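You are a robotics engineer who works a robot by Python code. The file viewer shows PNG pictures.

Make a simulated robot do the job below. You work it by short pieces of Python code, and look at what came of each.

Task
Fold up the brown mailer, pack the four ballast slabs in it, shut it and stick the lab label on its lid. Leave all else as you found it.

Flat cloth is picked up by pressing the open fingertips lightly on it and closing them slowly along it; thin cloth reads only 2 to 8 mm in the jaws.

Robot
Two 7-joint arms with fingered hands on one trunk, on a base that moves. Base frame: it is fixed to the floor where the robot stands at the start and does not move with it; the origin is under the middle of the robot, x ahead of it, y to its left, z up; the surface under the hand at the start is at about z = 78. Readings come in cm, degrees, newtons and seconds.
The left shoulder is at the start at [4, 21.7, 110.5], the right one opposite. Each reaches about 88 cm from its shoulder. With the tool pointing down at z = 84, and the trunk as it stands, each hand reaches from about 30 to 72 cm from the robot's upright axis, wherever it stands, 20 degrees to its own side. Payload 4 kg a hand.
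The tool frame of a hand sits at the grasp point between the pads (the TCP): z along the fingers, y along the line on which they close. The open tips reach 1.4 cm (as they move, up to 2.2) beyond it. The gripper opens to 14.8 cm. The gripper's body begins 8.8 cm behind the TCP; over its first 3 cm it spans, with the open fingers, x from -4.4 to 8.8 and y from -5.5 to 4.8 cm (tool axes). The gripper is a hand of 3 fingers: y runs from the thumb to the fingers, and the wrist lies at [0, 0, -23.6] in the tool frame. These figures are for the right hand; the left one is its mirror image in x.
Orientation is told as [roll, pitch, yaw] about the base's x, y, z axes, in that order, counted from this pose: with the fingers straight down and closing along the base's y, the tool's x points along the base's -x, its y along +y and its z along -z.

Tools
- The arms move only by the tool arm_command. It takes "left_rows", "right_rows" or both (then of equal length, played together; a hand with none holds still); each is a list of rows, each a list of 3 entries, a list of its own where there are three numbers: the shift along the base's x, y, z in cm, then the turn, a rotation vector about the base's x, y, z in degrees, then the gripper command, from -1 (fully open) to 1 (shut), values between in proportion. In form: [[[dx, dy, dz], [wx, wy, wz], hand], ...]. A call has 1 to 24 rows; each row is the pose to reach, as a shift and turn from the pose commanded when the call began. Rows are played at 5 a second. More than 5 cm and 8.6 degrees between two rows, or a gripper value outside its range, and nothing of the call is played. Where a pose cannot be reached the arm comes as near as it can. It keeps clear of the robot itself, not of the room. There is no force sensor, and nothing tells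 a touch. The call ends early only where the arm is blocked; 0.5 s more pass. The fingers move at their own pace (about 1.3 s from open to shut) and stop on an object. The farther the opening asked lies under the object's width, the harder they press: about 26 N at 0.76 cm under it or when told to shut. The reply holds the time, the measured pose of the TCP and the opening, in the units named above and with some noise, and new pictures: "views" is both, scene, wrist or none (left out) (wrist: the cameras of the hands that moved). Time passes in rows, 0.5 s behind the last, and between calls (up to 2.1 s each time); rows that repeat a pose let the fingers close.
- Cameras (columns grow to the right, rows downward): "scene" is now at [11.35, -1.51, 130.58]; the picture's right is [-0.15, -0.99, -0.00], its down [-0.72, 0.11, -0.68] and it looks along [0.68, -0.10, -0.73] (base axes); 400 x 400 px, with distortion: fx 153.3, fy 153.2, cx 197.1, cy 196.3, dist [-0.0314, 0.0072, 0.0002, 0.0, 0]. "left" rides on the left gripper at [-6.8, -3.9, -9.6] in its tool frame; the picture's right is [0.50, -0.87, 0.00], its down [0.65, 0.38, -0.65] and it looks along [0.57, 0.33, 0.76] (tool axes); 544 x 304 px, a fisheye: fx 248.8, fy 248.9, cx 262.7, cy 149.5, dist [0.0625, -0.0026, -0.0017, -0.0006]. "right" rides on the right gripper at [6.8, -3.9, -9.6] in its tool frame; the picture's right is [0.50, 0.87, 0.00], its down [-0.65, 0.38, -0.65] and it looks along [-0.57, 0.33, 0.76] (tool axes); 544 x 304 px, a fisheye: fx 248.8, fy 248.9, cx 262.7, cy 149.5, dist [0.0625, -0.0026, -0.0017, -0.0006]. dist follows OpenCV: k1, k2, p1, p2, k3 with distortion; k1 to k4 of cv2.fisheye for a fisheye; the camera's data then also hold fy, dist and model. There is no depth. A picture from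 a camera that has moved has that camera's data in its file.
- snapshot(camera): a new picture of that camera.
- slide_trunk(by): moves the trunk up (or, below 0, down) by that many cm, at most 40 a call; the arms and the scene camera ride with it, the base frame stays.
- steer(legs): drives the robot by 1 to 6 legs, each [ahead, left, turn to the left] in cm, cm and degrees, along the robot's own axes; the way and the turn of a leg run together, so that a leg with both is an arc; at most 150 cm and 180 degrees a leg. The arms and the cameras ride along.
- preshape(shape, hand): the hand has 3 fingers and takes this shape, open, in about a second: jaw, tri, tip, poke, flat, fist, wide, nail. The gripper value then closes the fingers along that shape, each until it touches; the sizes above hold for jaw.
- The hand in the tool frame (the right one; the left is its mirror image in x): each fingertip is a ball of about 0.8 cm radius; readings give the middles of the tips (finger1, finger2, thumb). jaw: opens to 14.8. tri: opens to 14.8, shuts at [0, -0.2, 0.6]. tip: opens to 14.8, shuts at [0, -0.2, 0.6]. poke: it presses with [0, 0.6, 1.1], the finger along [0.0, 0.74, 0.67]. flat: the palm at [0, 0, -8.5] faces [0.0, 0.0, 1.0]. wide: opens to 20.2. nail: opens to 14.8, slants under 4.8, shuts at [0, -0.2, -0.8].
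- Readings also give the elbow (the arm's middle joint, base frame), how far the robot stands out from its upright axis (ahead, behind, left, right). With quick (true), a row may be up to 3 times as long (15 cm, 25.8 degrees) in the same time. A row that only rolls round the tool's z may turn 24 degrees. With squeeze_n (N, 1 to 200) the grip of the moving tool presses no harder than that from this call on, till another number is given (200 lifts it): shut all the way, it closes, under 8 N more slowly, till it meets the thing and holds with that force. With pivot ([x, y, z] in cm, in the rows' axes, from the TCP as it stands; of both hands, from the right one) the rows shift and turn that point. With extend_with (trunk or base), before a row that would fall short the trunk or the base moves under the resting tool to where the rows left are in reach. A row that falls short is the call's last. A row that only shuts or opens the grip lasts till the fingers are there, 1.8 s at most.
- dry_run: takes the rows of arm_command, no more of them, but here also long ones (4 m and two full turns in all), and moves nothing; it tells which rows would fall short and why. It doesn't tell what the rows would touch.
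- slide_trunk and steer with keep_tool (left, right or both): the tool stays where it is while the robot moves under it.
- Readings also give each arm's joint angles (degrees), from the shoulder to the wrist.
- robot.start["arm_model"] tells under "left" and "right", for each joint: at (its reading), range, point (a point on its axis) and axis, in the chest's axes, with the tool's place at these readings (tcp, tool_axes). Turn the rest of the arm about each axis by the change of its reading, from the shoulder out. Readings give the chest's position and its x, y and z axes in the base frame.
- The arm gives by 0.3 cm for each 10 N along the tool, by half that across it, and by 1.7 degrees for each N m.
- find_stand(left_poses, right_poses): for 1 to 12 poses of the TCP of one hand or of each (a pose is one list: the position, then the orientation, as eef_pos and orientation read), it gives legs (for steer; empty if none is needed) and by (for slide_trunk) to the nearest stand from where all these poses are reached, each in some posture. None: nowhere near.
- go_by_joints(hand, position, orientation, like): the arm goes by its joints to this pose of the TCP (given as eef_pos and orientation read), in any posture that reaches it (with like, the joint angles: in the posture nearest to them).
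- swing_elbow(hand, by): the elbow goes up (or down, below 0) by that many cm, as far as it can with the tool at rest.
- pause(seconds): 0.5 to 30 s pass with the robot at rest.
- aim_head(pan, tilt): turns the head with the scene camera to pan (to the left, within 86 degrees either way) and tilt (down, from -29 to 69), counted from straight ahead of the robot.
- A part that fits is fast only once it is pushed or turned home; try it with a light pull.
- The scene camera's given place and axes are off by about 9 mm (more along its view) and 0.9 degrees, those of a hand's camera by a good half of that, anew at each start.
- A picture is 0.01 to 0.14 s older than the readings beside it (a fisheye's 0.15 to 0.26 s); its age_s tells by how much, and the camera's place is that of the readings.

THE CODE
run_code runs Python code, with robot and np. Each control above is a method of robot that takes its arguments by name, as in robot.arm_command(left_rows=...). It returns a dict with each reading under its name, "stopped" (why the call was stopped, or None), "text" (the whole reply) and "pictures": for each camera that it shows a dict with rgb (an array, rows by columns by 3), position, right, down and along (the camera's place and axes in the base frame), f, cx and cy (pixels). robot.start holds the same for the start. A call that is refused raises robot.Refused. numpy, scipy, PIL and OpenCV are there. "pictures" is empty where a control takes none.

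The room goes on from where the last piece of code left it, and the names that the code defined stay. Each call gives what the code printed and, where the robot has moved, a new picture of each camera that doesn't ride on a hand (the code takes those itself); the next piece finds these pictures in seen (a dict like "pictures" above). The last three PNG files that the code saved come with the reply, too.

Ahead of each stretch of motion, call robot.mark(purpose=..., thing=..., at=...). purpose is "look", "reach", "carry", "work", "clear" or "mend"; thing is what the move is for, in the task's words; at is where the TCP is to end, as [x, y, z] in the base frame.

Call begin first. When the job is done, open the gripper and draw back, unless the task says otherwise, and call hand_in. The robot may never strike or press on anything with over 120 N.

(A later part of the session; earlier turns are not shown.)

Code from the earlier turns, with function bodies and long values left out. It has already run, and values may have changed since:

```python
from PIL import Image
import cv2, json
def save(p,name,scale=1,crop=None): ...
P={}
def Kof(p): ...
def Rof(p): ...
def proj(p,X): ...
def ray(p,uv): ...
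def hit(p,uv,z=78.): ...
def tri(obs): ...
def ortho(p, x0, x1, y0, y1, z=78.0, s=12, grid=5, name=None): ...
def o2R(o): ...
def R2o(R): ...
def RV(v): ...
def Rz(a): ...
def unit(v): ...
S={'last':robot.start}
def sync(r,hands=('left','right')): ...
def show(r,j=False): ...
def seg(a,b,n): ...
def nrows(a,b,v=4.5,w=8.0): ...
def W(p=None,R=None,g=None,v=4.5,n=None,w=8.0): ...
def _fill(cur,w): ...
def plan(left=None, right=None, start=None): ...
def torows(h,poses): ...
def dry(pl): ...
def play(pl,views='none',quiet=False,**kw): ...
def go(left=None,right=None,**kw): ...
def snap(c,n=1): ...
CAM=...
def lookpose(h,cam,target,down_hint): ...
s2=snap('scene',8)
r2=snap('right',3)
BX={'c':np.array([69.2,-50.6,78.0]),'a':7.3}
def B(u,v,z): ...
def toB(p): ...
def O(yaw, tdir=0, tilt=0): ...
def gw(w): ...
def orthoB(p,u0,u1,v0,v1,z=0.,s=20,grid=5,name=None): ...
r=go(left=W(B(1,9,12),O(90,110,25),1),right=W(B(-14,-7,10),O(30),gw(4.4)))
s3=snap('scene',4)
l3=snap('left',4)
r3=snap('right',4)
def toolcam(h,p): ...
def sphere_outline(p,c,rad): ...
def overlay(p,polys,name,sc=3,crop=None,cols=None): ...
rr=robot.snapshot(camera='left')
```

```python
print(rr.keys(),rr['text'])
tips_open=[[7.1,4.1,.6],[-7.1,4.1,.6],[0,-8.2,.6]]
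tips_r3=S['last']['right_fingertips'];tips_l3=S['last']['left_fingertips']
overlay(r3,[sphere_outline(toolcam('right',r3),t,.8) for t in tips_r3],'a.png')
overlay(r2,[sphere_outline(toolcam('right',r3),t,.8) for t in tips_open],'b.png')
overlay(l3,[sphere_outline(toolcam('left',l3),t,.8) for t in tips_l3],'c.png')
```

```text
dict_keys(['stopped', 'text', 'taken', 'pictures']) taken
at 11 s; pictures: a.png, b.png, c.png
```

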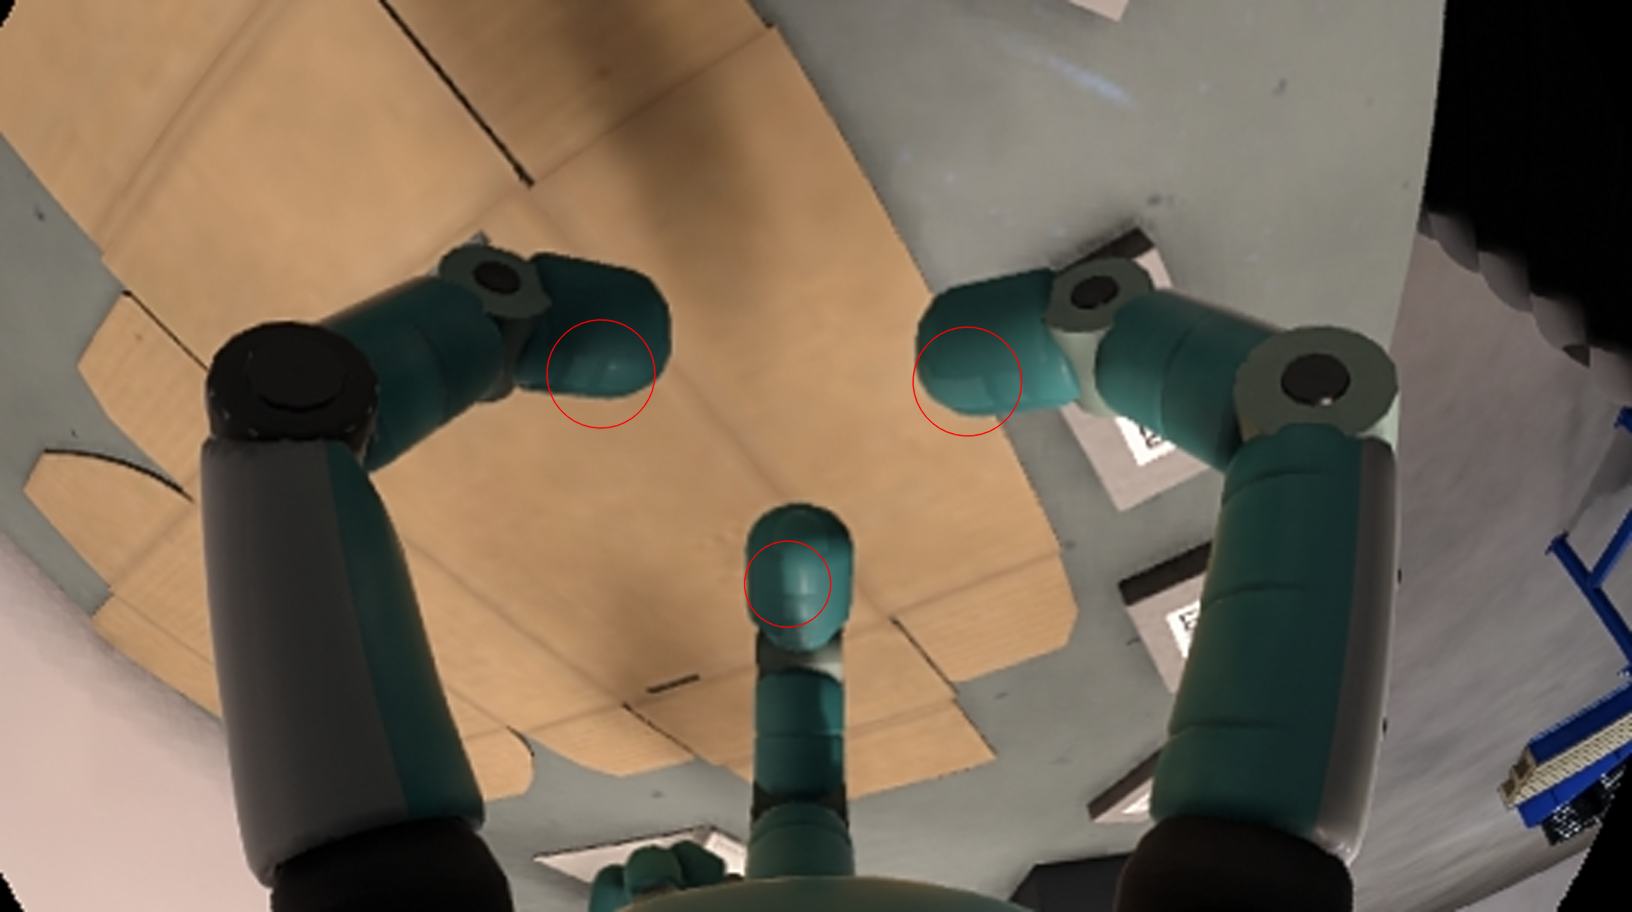

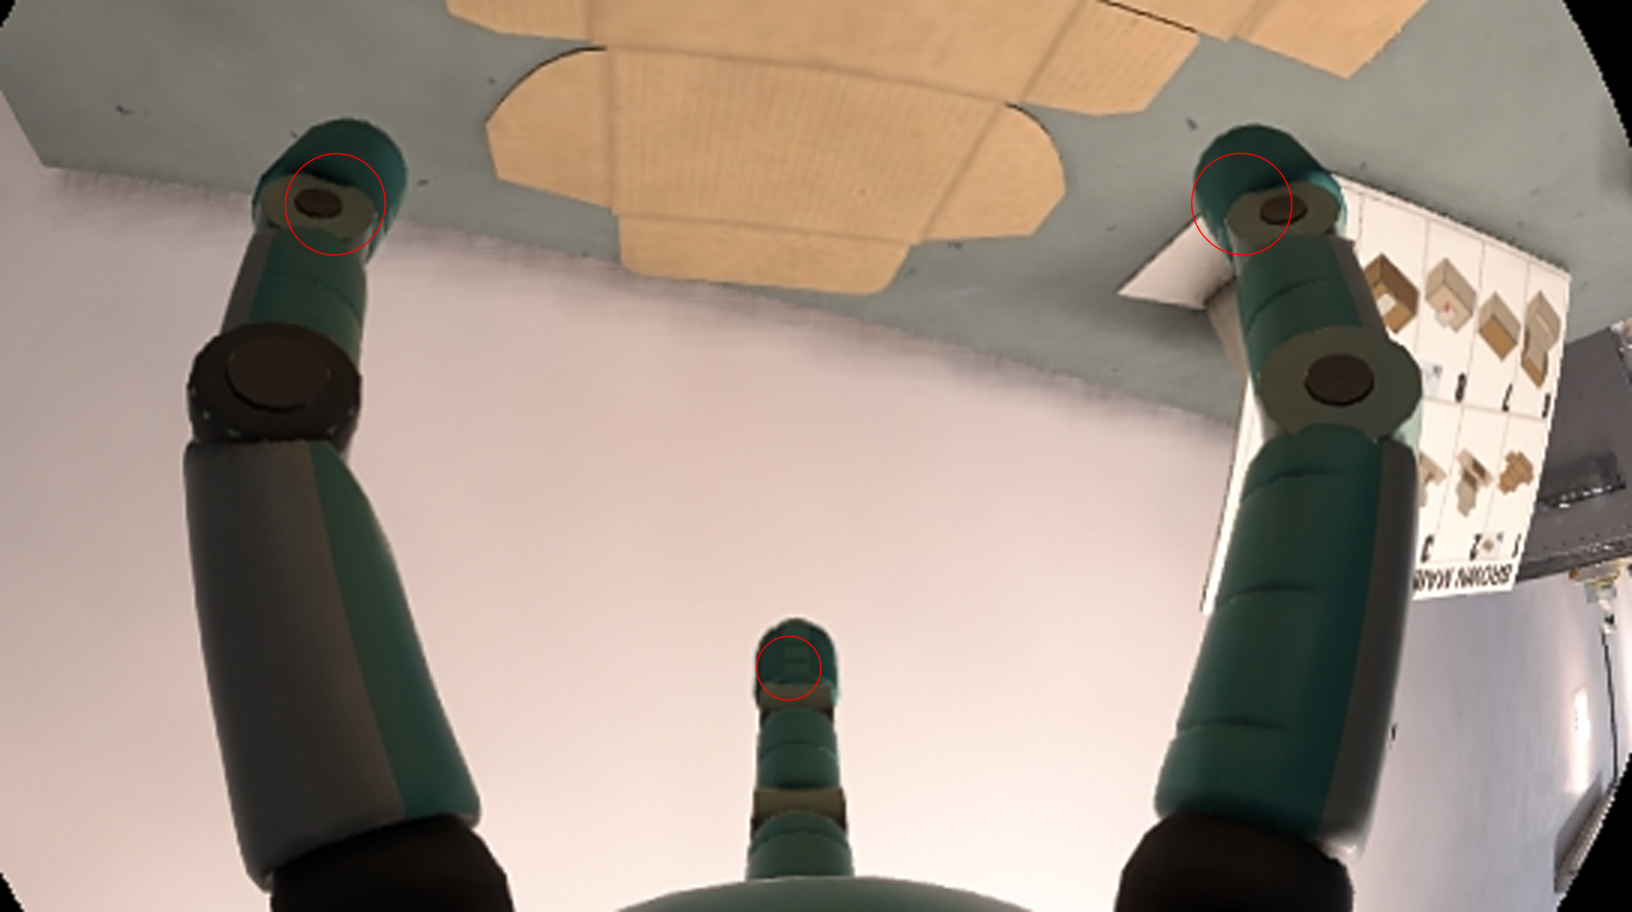

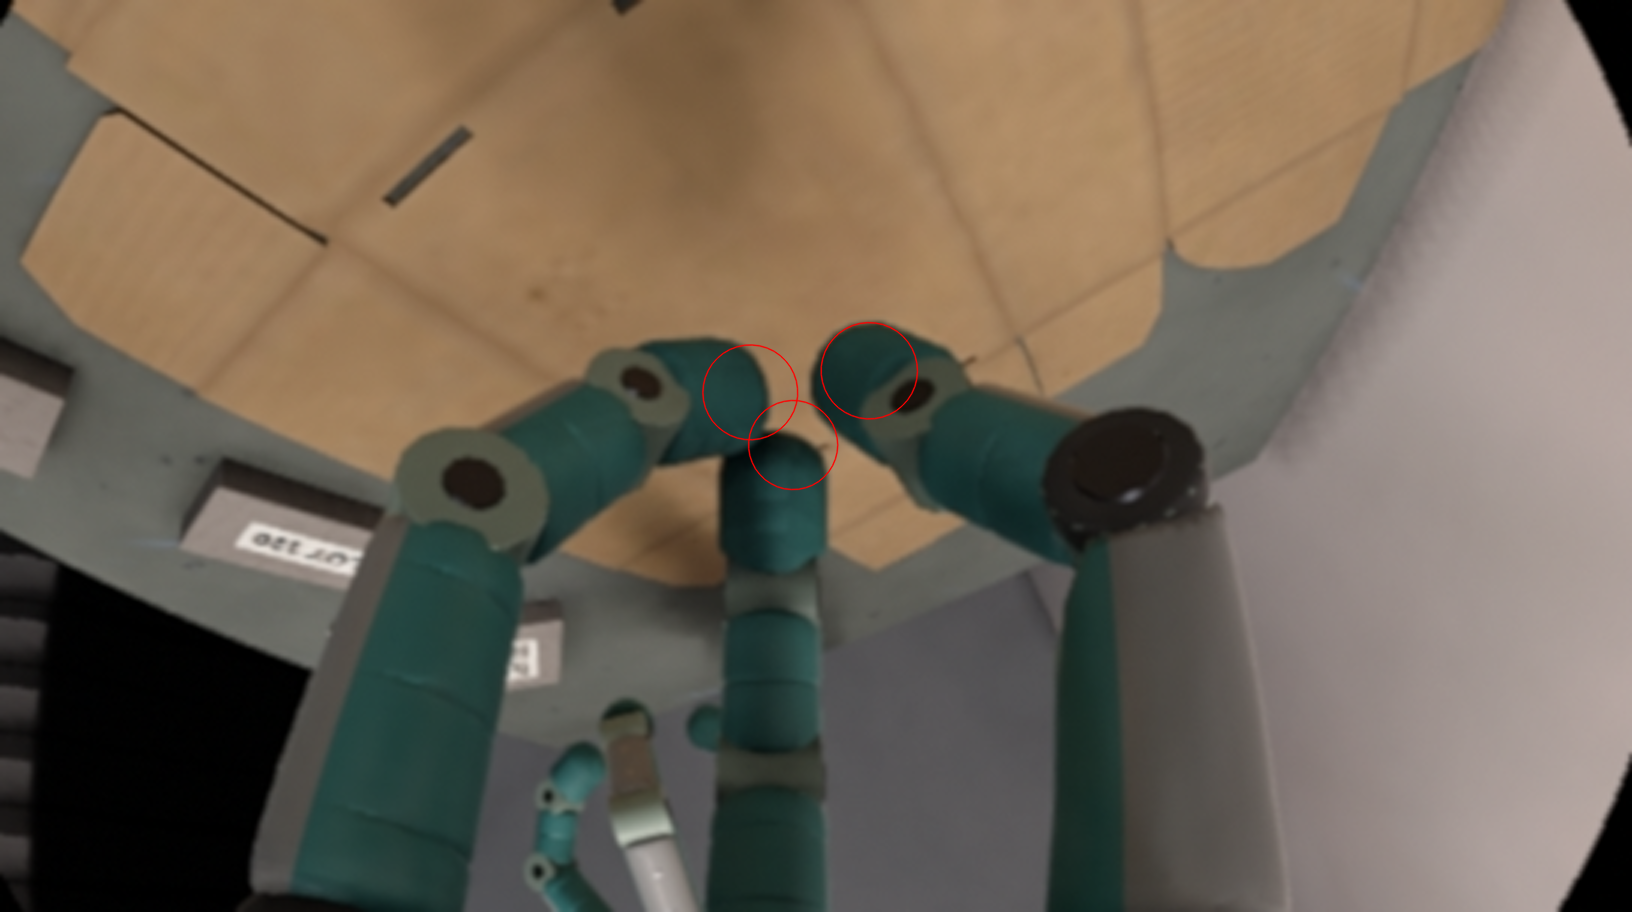

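```python
from scipy.optimize import least_squares
def fromortho(p,pts,u1,s): return {k:proj(p,B(u1-r_/s,32-c_/s,0.15))[0] for k,(c_,r_) in pts.items()}
o_r3=fromortho(r3,dict(AL=(454,761),AR=(958,753),KL=(455,425),FEL=(465,934),FER=(959,928),FCL=(306,900),BCL=(300,288),BCR=(1104,272),S4L=(464,468),S3L=(464,539),S1R=(948,704),OFL=(273,762),OBL=(273,427),OBR=(1138,412),IFL=(84,749),HL=(475,247),HR=(934,238)),26,22)
o_l3=fromortho(l3,dict(AL=(410,1013),FEL=(412,1176),FCL=(268,1141),S1L=(418,968),S2L=(418,904),S3L=(415,804),OFL=(236,1014),KR=(885,686),BCR=(1038,551),HR=(863,514),DR=(1020,269),FER=(890,1178),IFR=(1265,990),S4R=(879,733),S2R=(882,899)),42,20)
o_r0=fromortho(P['right'],dict(AL=(397,1011),AR=(858,1005),KL=(394,703),KR=(850,694),FEL=(403,1171),FER=(858,1165),FCL=(260,1138),FCR=(1000,1126),BCL=(253,580),BCR=(992,568),S1L=(406,967),S2L=(406,905),S3L=(404,808),S4L=(404,745),S1R=(848,962),S2R=(847,898),S3R=(846,802),S4R=(845,738),OFL=(233,1015),OBL=(226,704),OBR=(1018,693),OFR=(1019,1003),IFL=(57,1004),IBL=(54,720),HL=(408,541),HR=(835,538),DL=(262,311),DR=(976,305)),42,20)
o_s2={k:proj(s2,[115-r_/15,-10-c_/15,78.2])[0] for k,(c_,r_) in dict(IFL=(203,850),IBL=(171,637),IBR=(1021,521),IFR=(1046,730),AL=(450,827),KR=(762,548),FCL=(360,925),FCR=(909,853),BCL=(308,512),BCR=(853,437),DL=(288,311),DR=(820,238),FEL=(468,941)).items()}
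def px(a,s): return (np.array(a,float)+.5)/s-.5
o_r2={k:px(v,3) for k,v in dict(HR=(606,48),HL=(1005,104),DR=(497,176),DL=(1033,234),BCL=(1143,109),IBL=(1350,77)).items()}
dn=['a','b','f','c','e','s1','s2','sv','o','i','iv','hu','hv','du','dv']
d0=np.array([7.6,11.4,15.7,14,18.4,5.6,2.5,11,19.7,7.1,28.4,15.8,10.6,27,17.8])
def feat(k,d):
    D=dict(zip(dn,d));s=1 if k[-1]=='L' else -1;k=k[:-1]
    u,v={'A':(-D['a'],D['b']),'K':(D['a'],D['b']),'FE':(-D['f'],D['b']),'FC':(-D['c'],D['e']),'BC':(D['c'],D['e']),'S1':(-D['s1'],D['sv']),'S2':(-D['s2'],D['sv']),'S3':(D['s2'],D['sv']),'S4':(D['s1'],D['sv']),'OF':(-D['a'],D['o']),'OB':(D['a'],D['o']),'IF':(-D['i'],D['iv']),'IB':(D['i'],D['iv']),'H':(D['hu'],D['hv']),'D':(D['du'],D['dv'])}[k]
    return np.array([u,s*v,0])
def corr(p,x):
    C=Rof(p);q=dict(p);q['position']=p['position']+C.T@x[:3]
    q['right'],q['down'],q['along']=RV(x[3:])@C
    return q
def fpt(h,f,r_,z,t):
    ang={'th':-90,'f1':30,'f2':150}[f];d=np.array([np.cos(np.radians(ang)),np.sin(np.radians(ang)),0]);n=np.array([-d[1],d[0],0])
    p=d*r_+np.array([0,0,z])+n*t*{'th':1,'f1':-1,'f2':0}[f]
    return p*np.array([1 if h=='right' else -1,1,1])
fo=[('right','th',0,px((318,202),3),1),('right','f1',0,px((1283,209),3),1),('right','f1',1,px((1339,379),3),1),('right','f2',1,px((800,803),3),3),('right','f2',0,px((796,695),3),3),
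    ('left','th',0,px((1054,212),2.5),1),('left','f1',0,px((231,215),2.5),1),('left','f1',1,px((183,371),2.5),1),('left','f2',1,px((643,705),2.5),3),('left','f2',0,px((645,612),2.5),3),
    ('right','th',2,px((496,277),3),1),('right','f1',2,px((1094,292),3),1),('right','f1',3,px((1316,378),3),1),('right','f2',3,px((799,793),3),3),
    ('left','f1',4,px((642,383),3),1),('left','f1',5,px((474,481),3),1),('left','f2',5,px((771,770),3),3),('left','f2',4,px((772,592),3),3)]
def res(x):
    cr,cl,cs=x[:6],x[6:12],x[12:18];bp=x[18:22];od=x[22:25];d=x[25:40];fj=x[40:52].reshape(6,2);t=x[52:54]
    out=[]
    for p,c,o,w,st in [(r3,cr,o_r3,.7,0),(l3,cl,o_l3,1.,0),(P['right'],cr,o_r0,.7,1),(s2,cs,o_s2,.6,0),(r2,cr,o_r2,1.,0)]:
        X=np.array([feat(k,d) for k in o])@Rz(bp[3]).T+bp[:3]
        if st: X=(X-bp[:3])@Rz(od[2]).T+bp[:3]+[od[0],od[1],0]
        out+=list(((proj(corr(p,c),X)-np.array(list(o.values())))/w).ravel())
    for h,f,j,uv,w in fo:
        out+=list((proj(corr(toolcam(h,r3 if h=='right' else l3),cr if h=='right' else cl),fpt(h,f,*fj[j],t[j%2]))[0]-uv)/w)
    out+=list(cr/.35)+list(cl/.35)+list(cs/.6)+list(od/[.6,.6,.4])+list((t-1)/.2)
    return np.array(out)
x0=np.r_[np.zeros(18),68.5,-50.7,78.2,8,0,0,0,d0,[8.2,-1.5,7.5,-4,4.5,-1.5,7,-4,2.5,-1,5,-3],1,1]
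sol=least_squares(res,x0,loss='soft_l1');x=sol.x
cov=np.linalg.inv(sol.jac.T@sol.jac);sd=np.sqrt(np.diag(cov))
np.set_printoptions(precision=2,suppress=True,linewidth=150)
print('rms',np.sqrt(np.mean(sol.fun**2)))
print('R',x[:6],sd[:6]);print('L',x[6:12],sd[6:12]);print('S',x[12:18]);print('box',x[18:22],sd[18:22],'odo',x[22:25]);print(dict(zip(dn,np.round(x[25:40],2).tolist())));print(x[40:52].reshape(6,2),x[52:])
```

```text
rms 0.6755023319132168
R [-0.17  0.53 -0.34  0.24  0.04  0.2 ] [0.04 0.19 0.12 0.11 0.13 0.08]
L [ 0.39 -0.1  -0.18 -0.53  0.33  0.23] [0.05 0.2  0.12 0.22 0.17 0.15]
S [ 0.43 -0.   -1.33  0.01  0.45  0.3 ]
box [ 69.12 -50.24  78.48   8.2 ] [0.07 0.06 0.27 0.12] odo [0.25 0.07 0.04]
{'a': 7.87, 'b': 11.59, 'f': 15.97, 'c': 14.21, 'e': 18.71, 's1': 5.64, 's2': 2.45, 'sv': 11.18, 'o': 20.13, 'i': 7.13, 'iv': 28.94, 'hu': 16.21, 'hv': 10.79, 'du': 27.81, 'dv': 18.18}
[[ 7.8  -1.73]
 [ 6.8  -4.68]
 [ 5.03 -1.72]
 [ 6.61 -4.52]
 [ 2.53 -1.03]
 [ 4.1  -3.73]] [0.76 0.51]
at 11 s; pictures: none, as the robot has not moved
```

```python
CAL={'right':x[:6].copy(),'left':x[6:12].copy(),'scene':x[12:18].copy()}
def shot(c,n=3): return corr(snap(c,n),CAL[c])
BX['c']=np.array([69.1,-50.25,78.0]);BX['a']=8.2
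def tipsB(r,h):
    R=o2R(r[h+'_orientation']);return np.array([toB(np.array(r[h+'_eef_pos'])+R@np.array(t)) for t in r[h+'_fingertips']])
def at(pt,R,off): return B(*pt)-R@np.array(off,float)   # TCP so that the tool point off is at box point pt
def mark(purpose,thing,p): robot.mark(purpose=purpose,thing=thing,at=[round(float(a),1) for a in p])
RL=O(90,90,25)
shut_tips=np.array([[.7,.4,.6],[-.7,.4,.6],[0,-.8,.6]])
low=shut_tips[np.argmin((shut_tips@RL.T)[:,2])]
pL=at((4,6.5,0.8-0.2),RL,low)
F1N=np.array([2.65,1.52,-0.8])
RR=O(30,180,5)
pR=at((-17.7,-6.8,2.6),RR,F1N)
mark('reach','floor and front wall of the brown mailer',pR)
r=go(left=[W(pL+[0,0,1.5],RL),W(pL,v=.5),W(n=1)],right=[W(pR+[0,0,1],RR),W(pR),W()])
print(tipsB(r,'left'),r['left_fingertips']);print(tipsB(r,'right'))
r4=shot('right');save(r4,'a.png',2.5)
```

```text
t 13.4 stopped None
  left [ 72.78 -43.66  79.9 ] [0.3, 25.2, 98.0] w 0.0 err [ 0.2  -0.09  0.46] 0.5 ('J', [81.5, 10.7, -88.6, 35.5, -96.3, 86.0, -2.9], 'elb', [44.37, -27.56, 105.28])
  right [ 55.76 -59.22  80.19] [-2.1, -4.1, 38.3] w 4.2 err [ 0.13 -0.17  0.12] 0.5 ('J', [80.3, 24.7, -88.8, 103.7, -137.8, 106.6, 102.7], 'elb', [48.19, -87.08, 104.76])
[[4.32 6.1  1.2 ]
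 [4.21 5.36 1.57]
 [5.16 5.69 1.41]] [[-0.39, 0.26, 0.59], [0.44, 0.37, 0.57], [0.07, -0.58, 0.57]]
[[-17.59  -7.     2.73]
 [-13.03  -4.36   3.17]
 [-13.13  -9.61   3.07]]
at 13 s; pictures: scene, a.png
```

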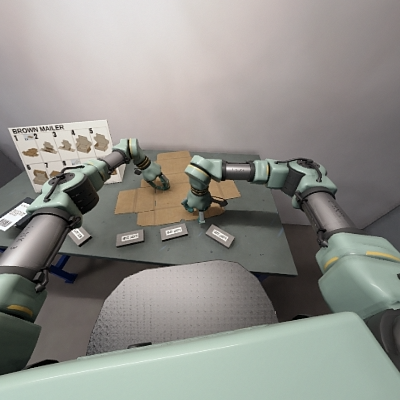

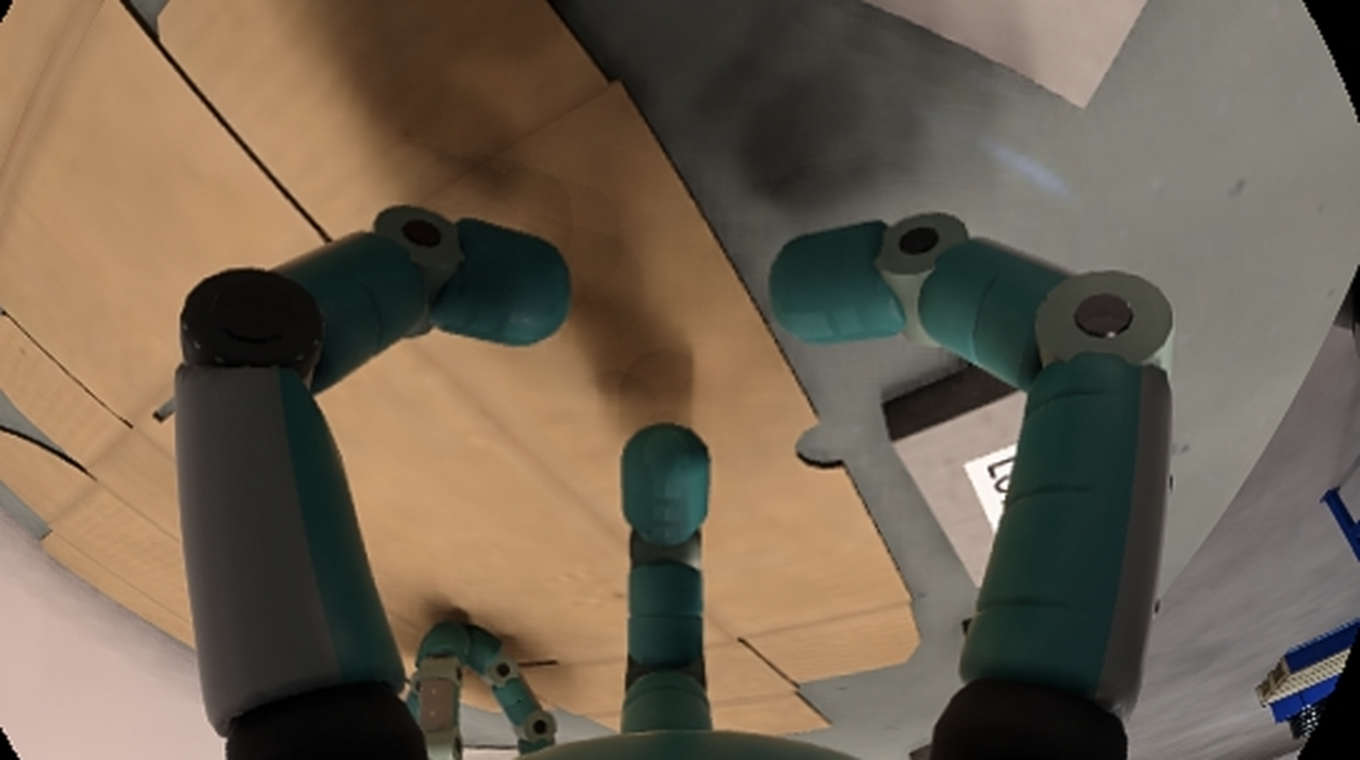

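```python
F1N=np.array([2.5,1.45,-0.8])
r=go(right=[W(at((-17.5,-6.6,0.85),RR,F1N),v=.6),W(n=1)])
print(tipsB(r,'right'),r['right_fingertips'])
r4=shot('right');save(r4,'a.png',2.5)
```

```text
t 14.5 stopped None
  left [ 72.78 -43.66  79.9 ] [0.3, 25.2, 98.0] w 0.0 err [ 0.2  -0.09  0.46] 0.5 ('J', [81.5, 10.7, -88.6, 35.5, -96.3, 86.0, -2.9], 'elb', [44.37, -27.56, 105.28])
  right [ 55.59 -59.16  78.64] [-2.1, -4.1, 38.3] w 4.2 err [-0.05 -0.3   0.34] 0.5 ('J', [78.5, 24.3, -89.4, 102.9, -139.0, 105.2, 103.1], 'elb', [47.52, -86.85, 103.46])
[[-17.75  -6.91   1.18]
 [-13.19  -4.28   1.62]
 [-13.29  -9.53   1.52]] [[2.65, 1.51, -0.79], [-2.63, 1.5, -0.85], [0.09, -2.99, -0.78]]
at 14 s; pictures: scene, a.png
```

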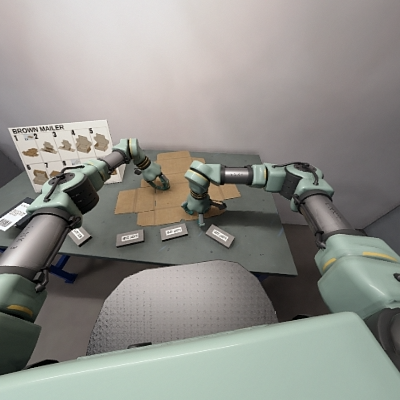

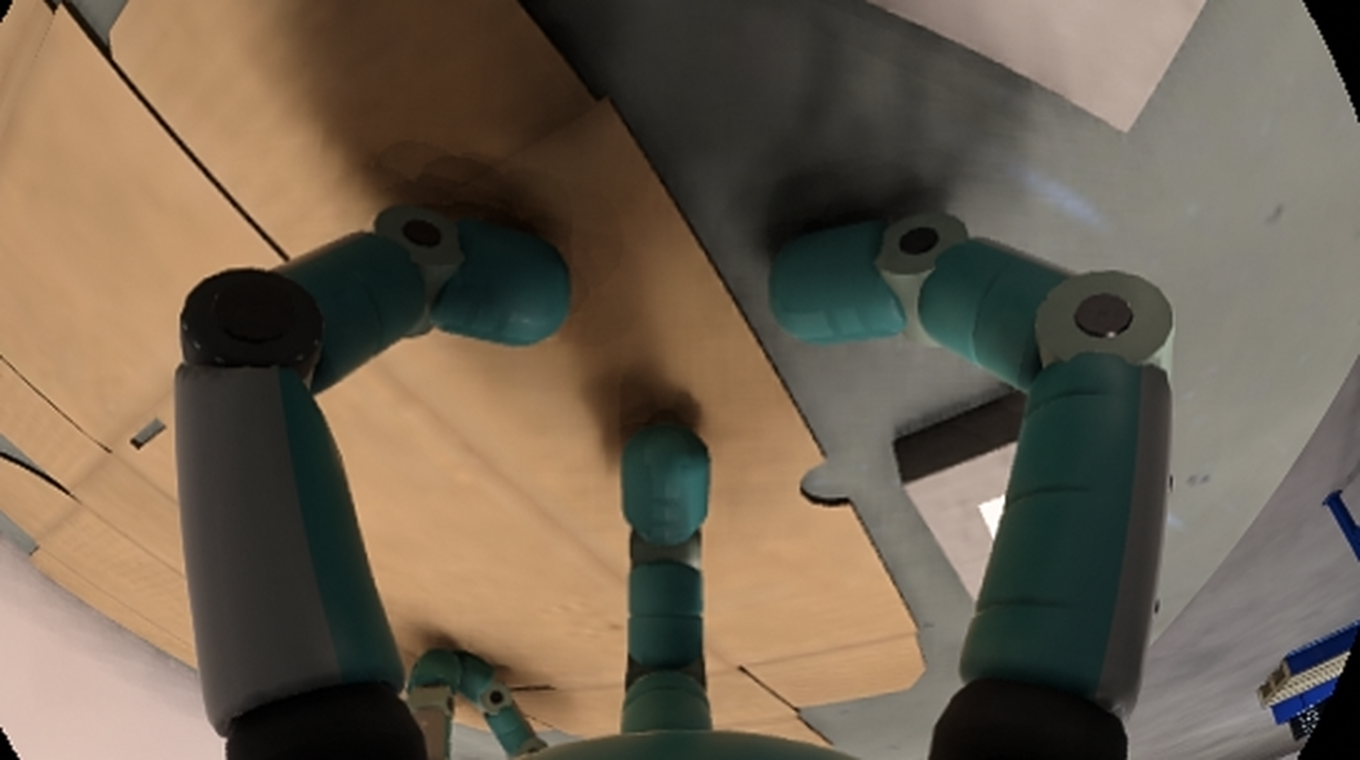

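```python
mark('work','front wall of the brown mailer',at((-15.6,-6.6,0.9),RR,F1N))
r=go(right=[W(at((-15.6,-6.6,0.9),RR,F1N),v=.5)])
print(tipsB(r,'right'),r['right_fingertips'])
r5=shot('right');save(r5,'a.png',2.5)
```

```text
t 15.9 stopped None
  left [ 72.81 -43.67  79.9 ] [0.2, 25.2, 98.0] w 0.0 err [ 0.23 -0.1   0.46] 0.4 ('J', [81.5, 10.7, -88.6, 35.3, -96.3, 85.9, -3.0], 'elb', [43.99, -27.37, 105.08])
  right [ 57.45 -58.9   78.49] [-2.1, -3.9, 38.5] w 4.33 err [-0.07 -0.31  0.14] 0.6 ('J', [78.9, 23.3, -89.3, 98.4, -137.7, 104.3, 100.0], 'elb', [48.09, -86.3, 104.03])
[[-16.22  -7.03   0.96]
 [-11.32  -4.28   1.46]
 [-11.4   -9.53   1.37]] [[3.01, 1.61, -0.74], [-2.63, 1.5, -0.85], [0.09, -2.99, -0.78]]
at 16 s; pictures: scene, a.png
```

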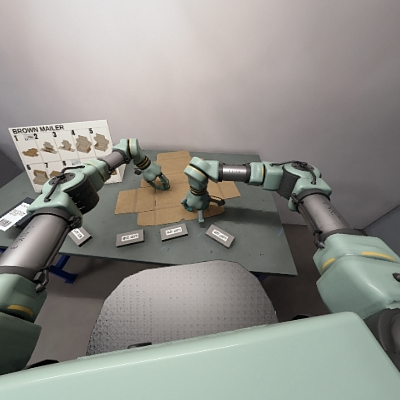

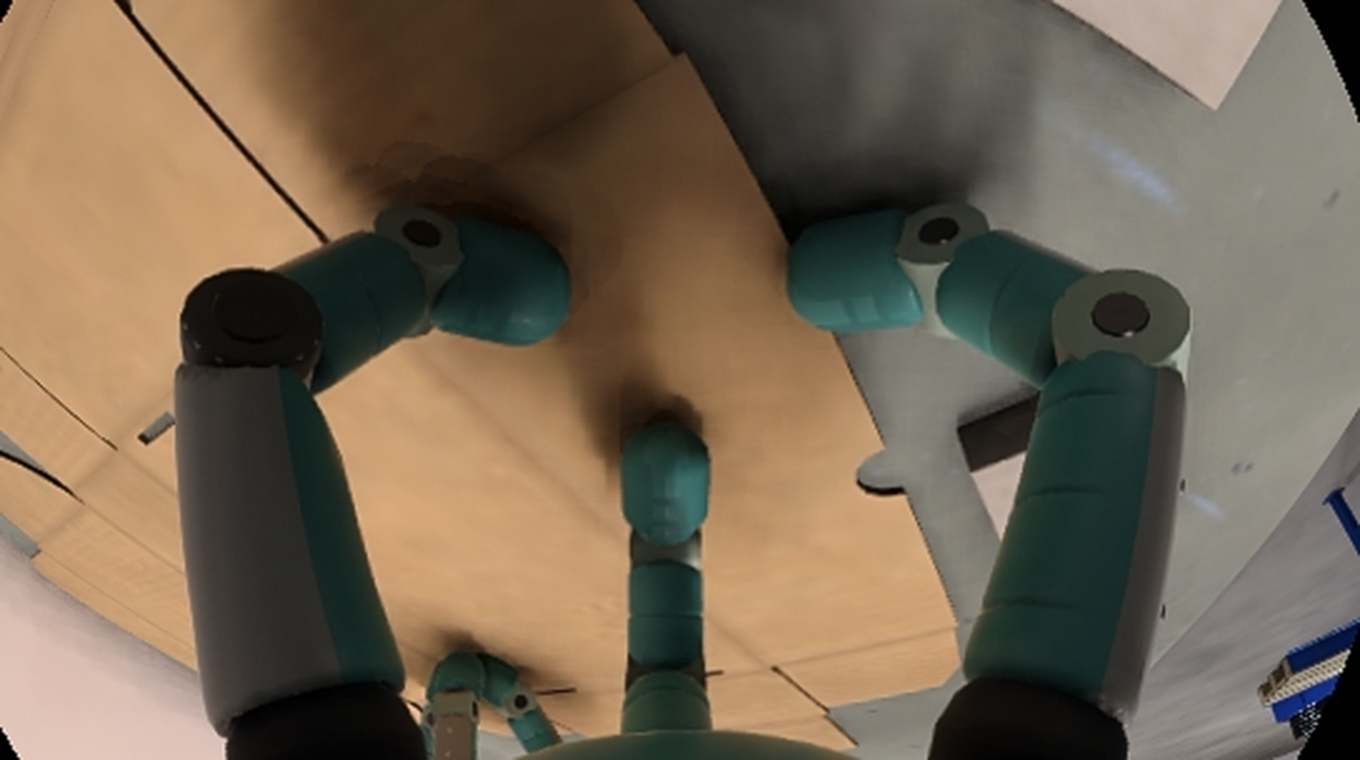

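```python
a=orthoB(r4,-20,0,-20,14,z=0.3,s=30,grid=1);b=orthoB(r5,-20,0,-20,14,z=0.3,s=30,grid=1)
Image.fromarray(np.vstack([a,b])).save('a.png')
l5=shot('left');save(l5,'b.png',2.5)
r3c=corr(r3,CAL['right'])
print([toB(tri(o)[0]) for o in [[(r3c,px((645,22),2.5)),(r4,px((607,98),2.5))],[(r4,px((607,98),2.5)),(r5,px((685,53),2.5))]]])
print([toB(hit(p_,px(uv,2.5),78.3)[0]) for p_,uv in [(r3c,(645,22)),(r4,(607,98)),(r5,(685,53))]])
```

```text
[array([-15.97, -11.54,   0.44]), array([-15.59, -11.28,  -0.8 ])]
[array([-15.96, -11.51,   0.3 ]), array([-15.92, -11.51,   0.3 ]), array([-15.75, -11.51,   0.3 ])]
at 16 s; pictures: a.png, b.png
```

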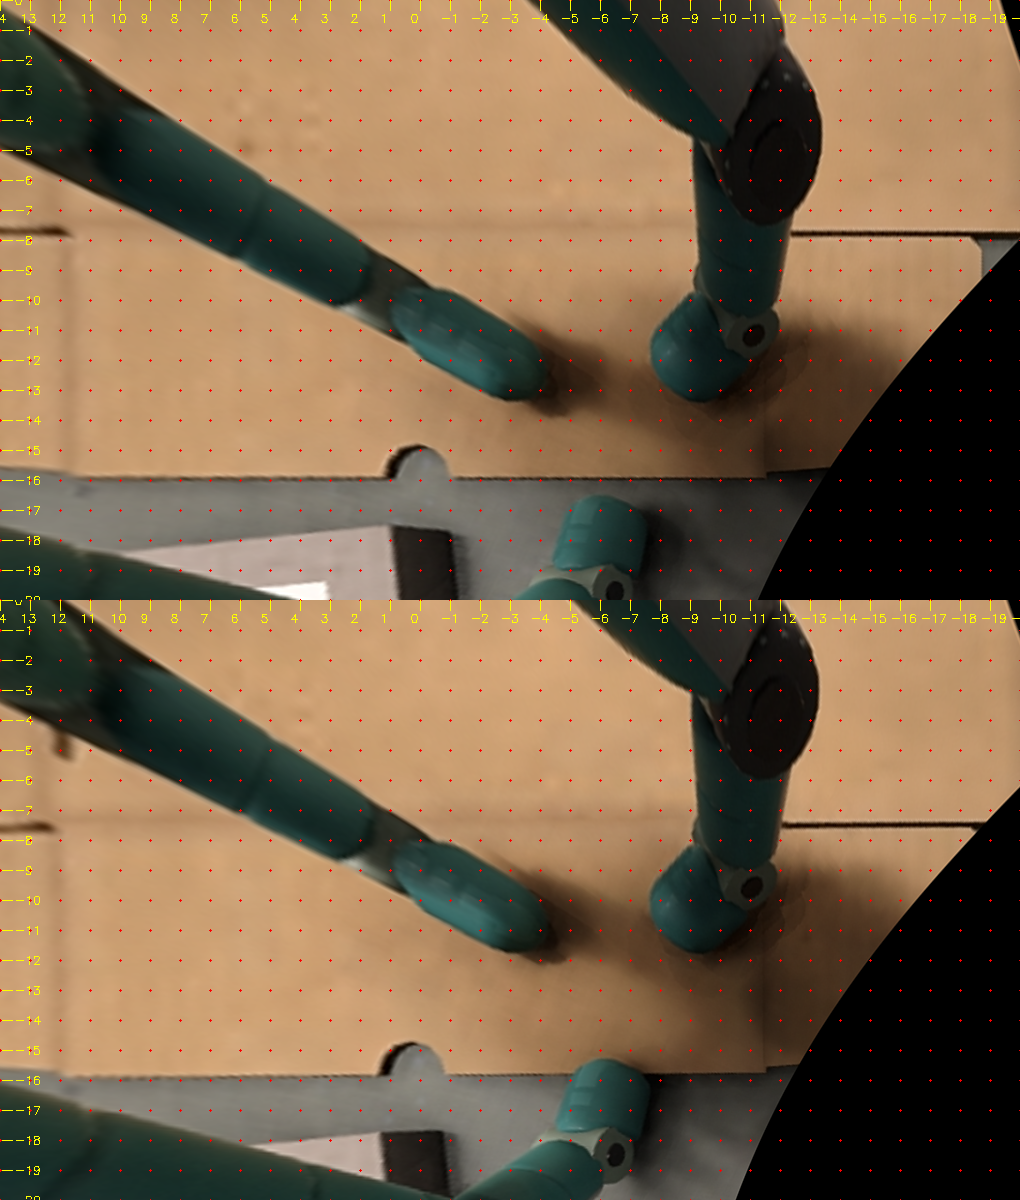

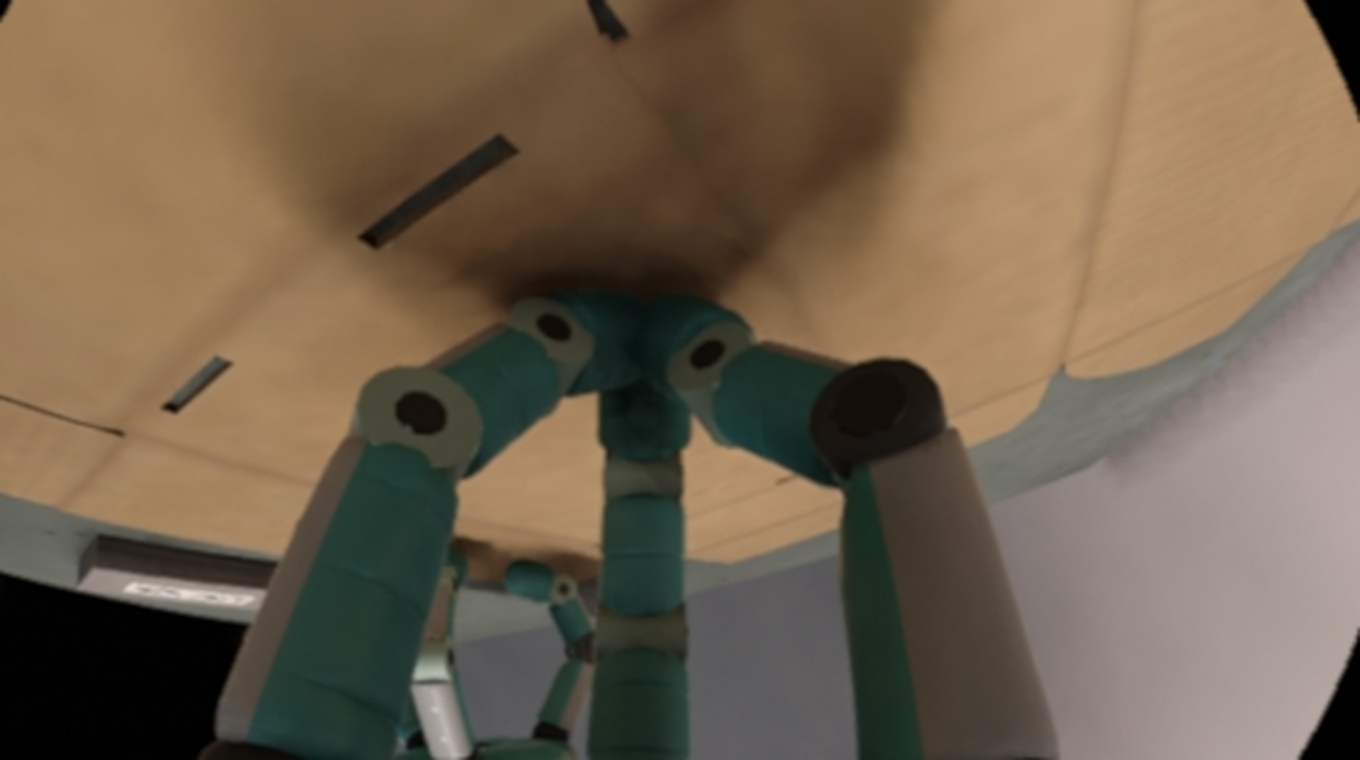

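```python
r=go(right=[W(at((-15.5,-6.6,2.5),RR,F1N),v=.4)])
print(tipsB(r,'right'),r['right_fingertips'])
r6=shot('right');save(r6,'a.png',2.5)
```

```text
t 17.4 stopped None
  left [ 72.84 -43.6   79.86] [0.2, 25.2, 98.0] w 0.0 err [ 0.26 -0.03  0.42] 0.4 ('J', [81.5, 10.7, -88.5, 35.5, -96.3, 85.8, -2.8], 'elb', [44.38, -27.47, 105.33])
  right [ 57.79 -58.94  79.9 ] [-2.2, -4.1, 38.3] w 4.23 err [ 0.17 -0.36 -0.05] 0.4 ('J', [80.5, 23.4, -88.8, 98.7, -137.0, 105.5, 99.7], 'elb', [48.0, -86.04, 104.55])
[[-15.41  -6.92   2.48]
 [-10.98  -4.38   2.88]
 [-11.08  -9.62   2.79]] [[2.49, 1.52, -0.82], [-2.63, 1.5, -0.85], [0.09, -2.99, -0.78]]
at 17 s; pictures: scene, a.png
```

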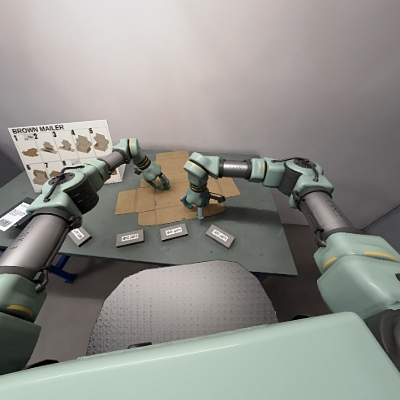

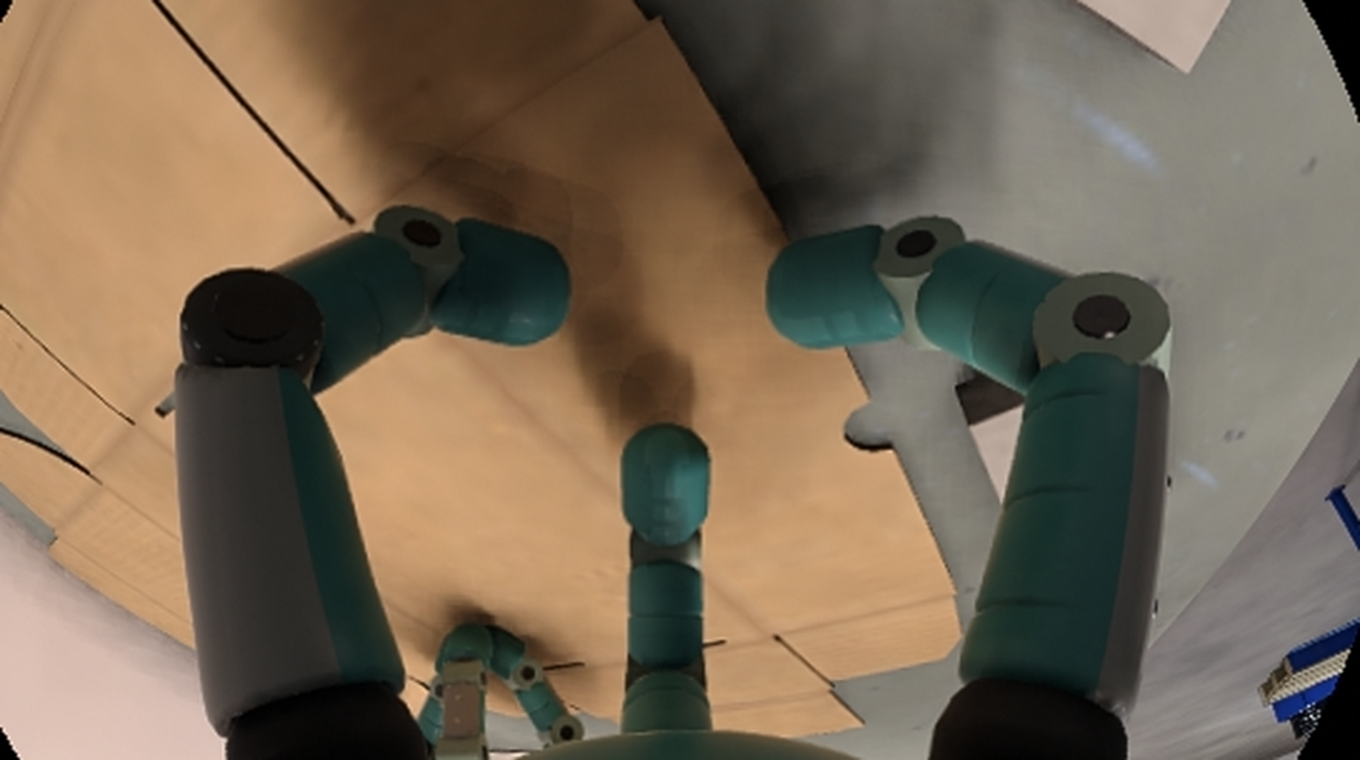

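```python
l6=shot('left',12);r6=shot('right',12)
save(l6,'a.png',14,(165,205,255,275))
save(r6,'b.png',12,(290,65,400,190))
save(r6,'c.png',14,(160,235,245,304))
```

```text
at 17 s; pictures: a.png, b.png, c.png
```

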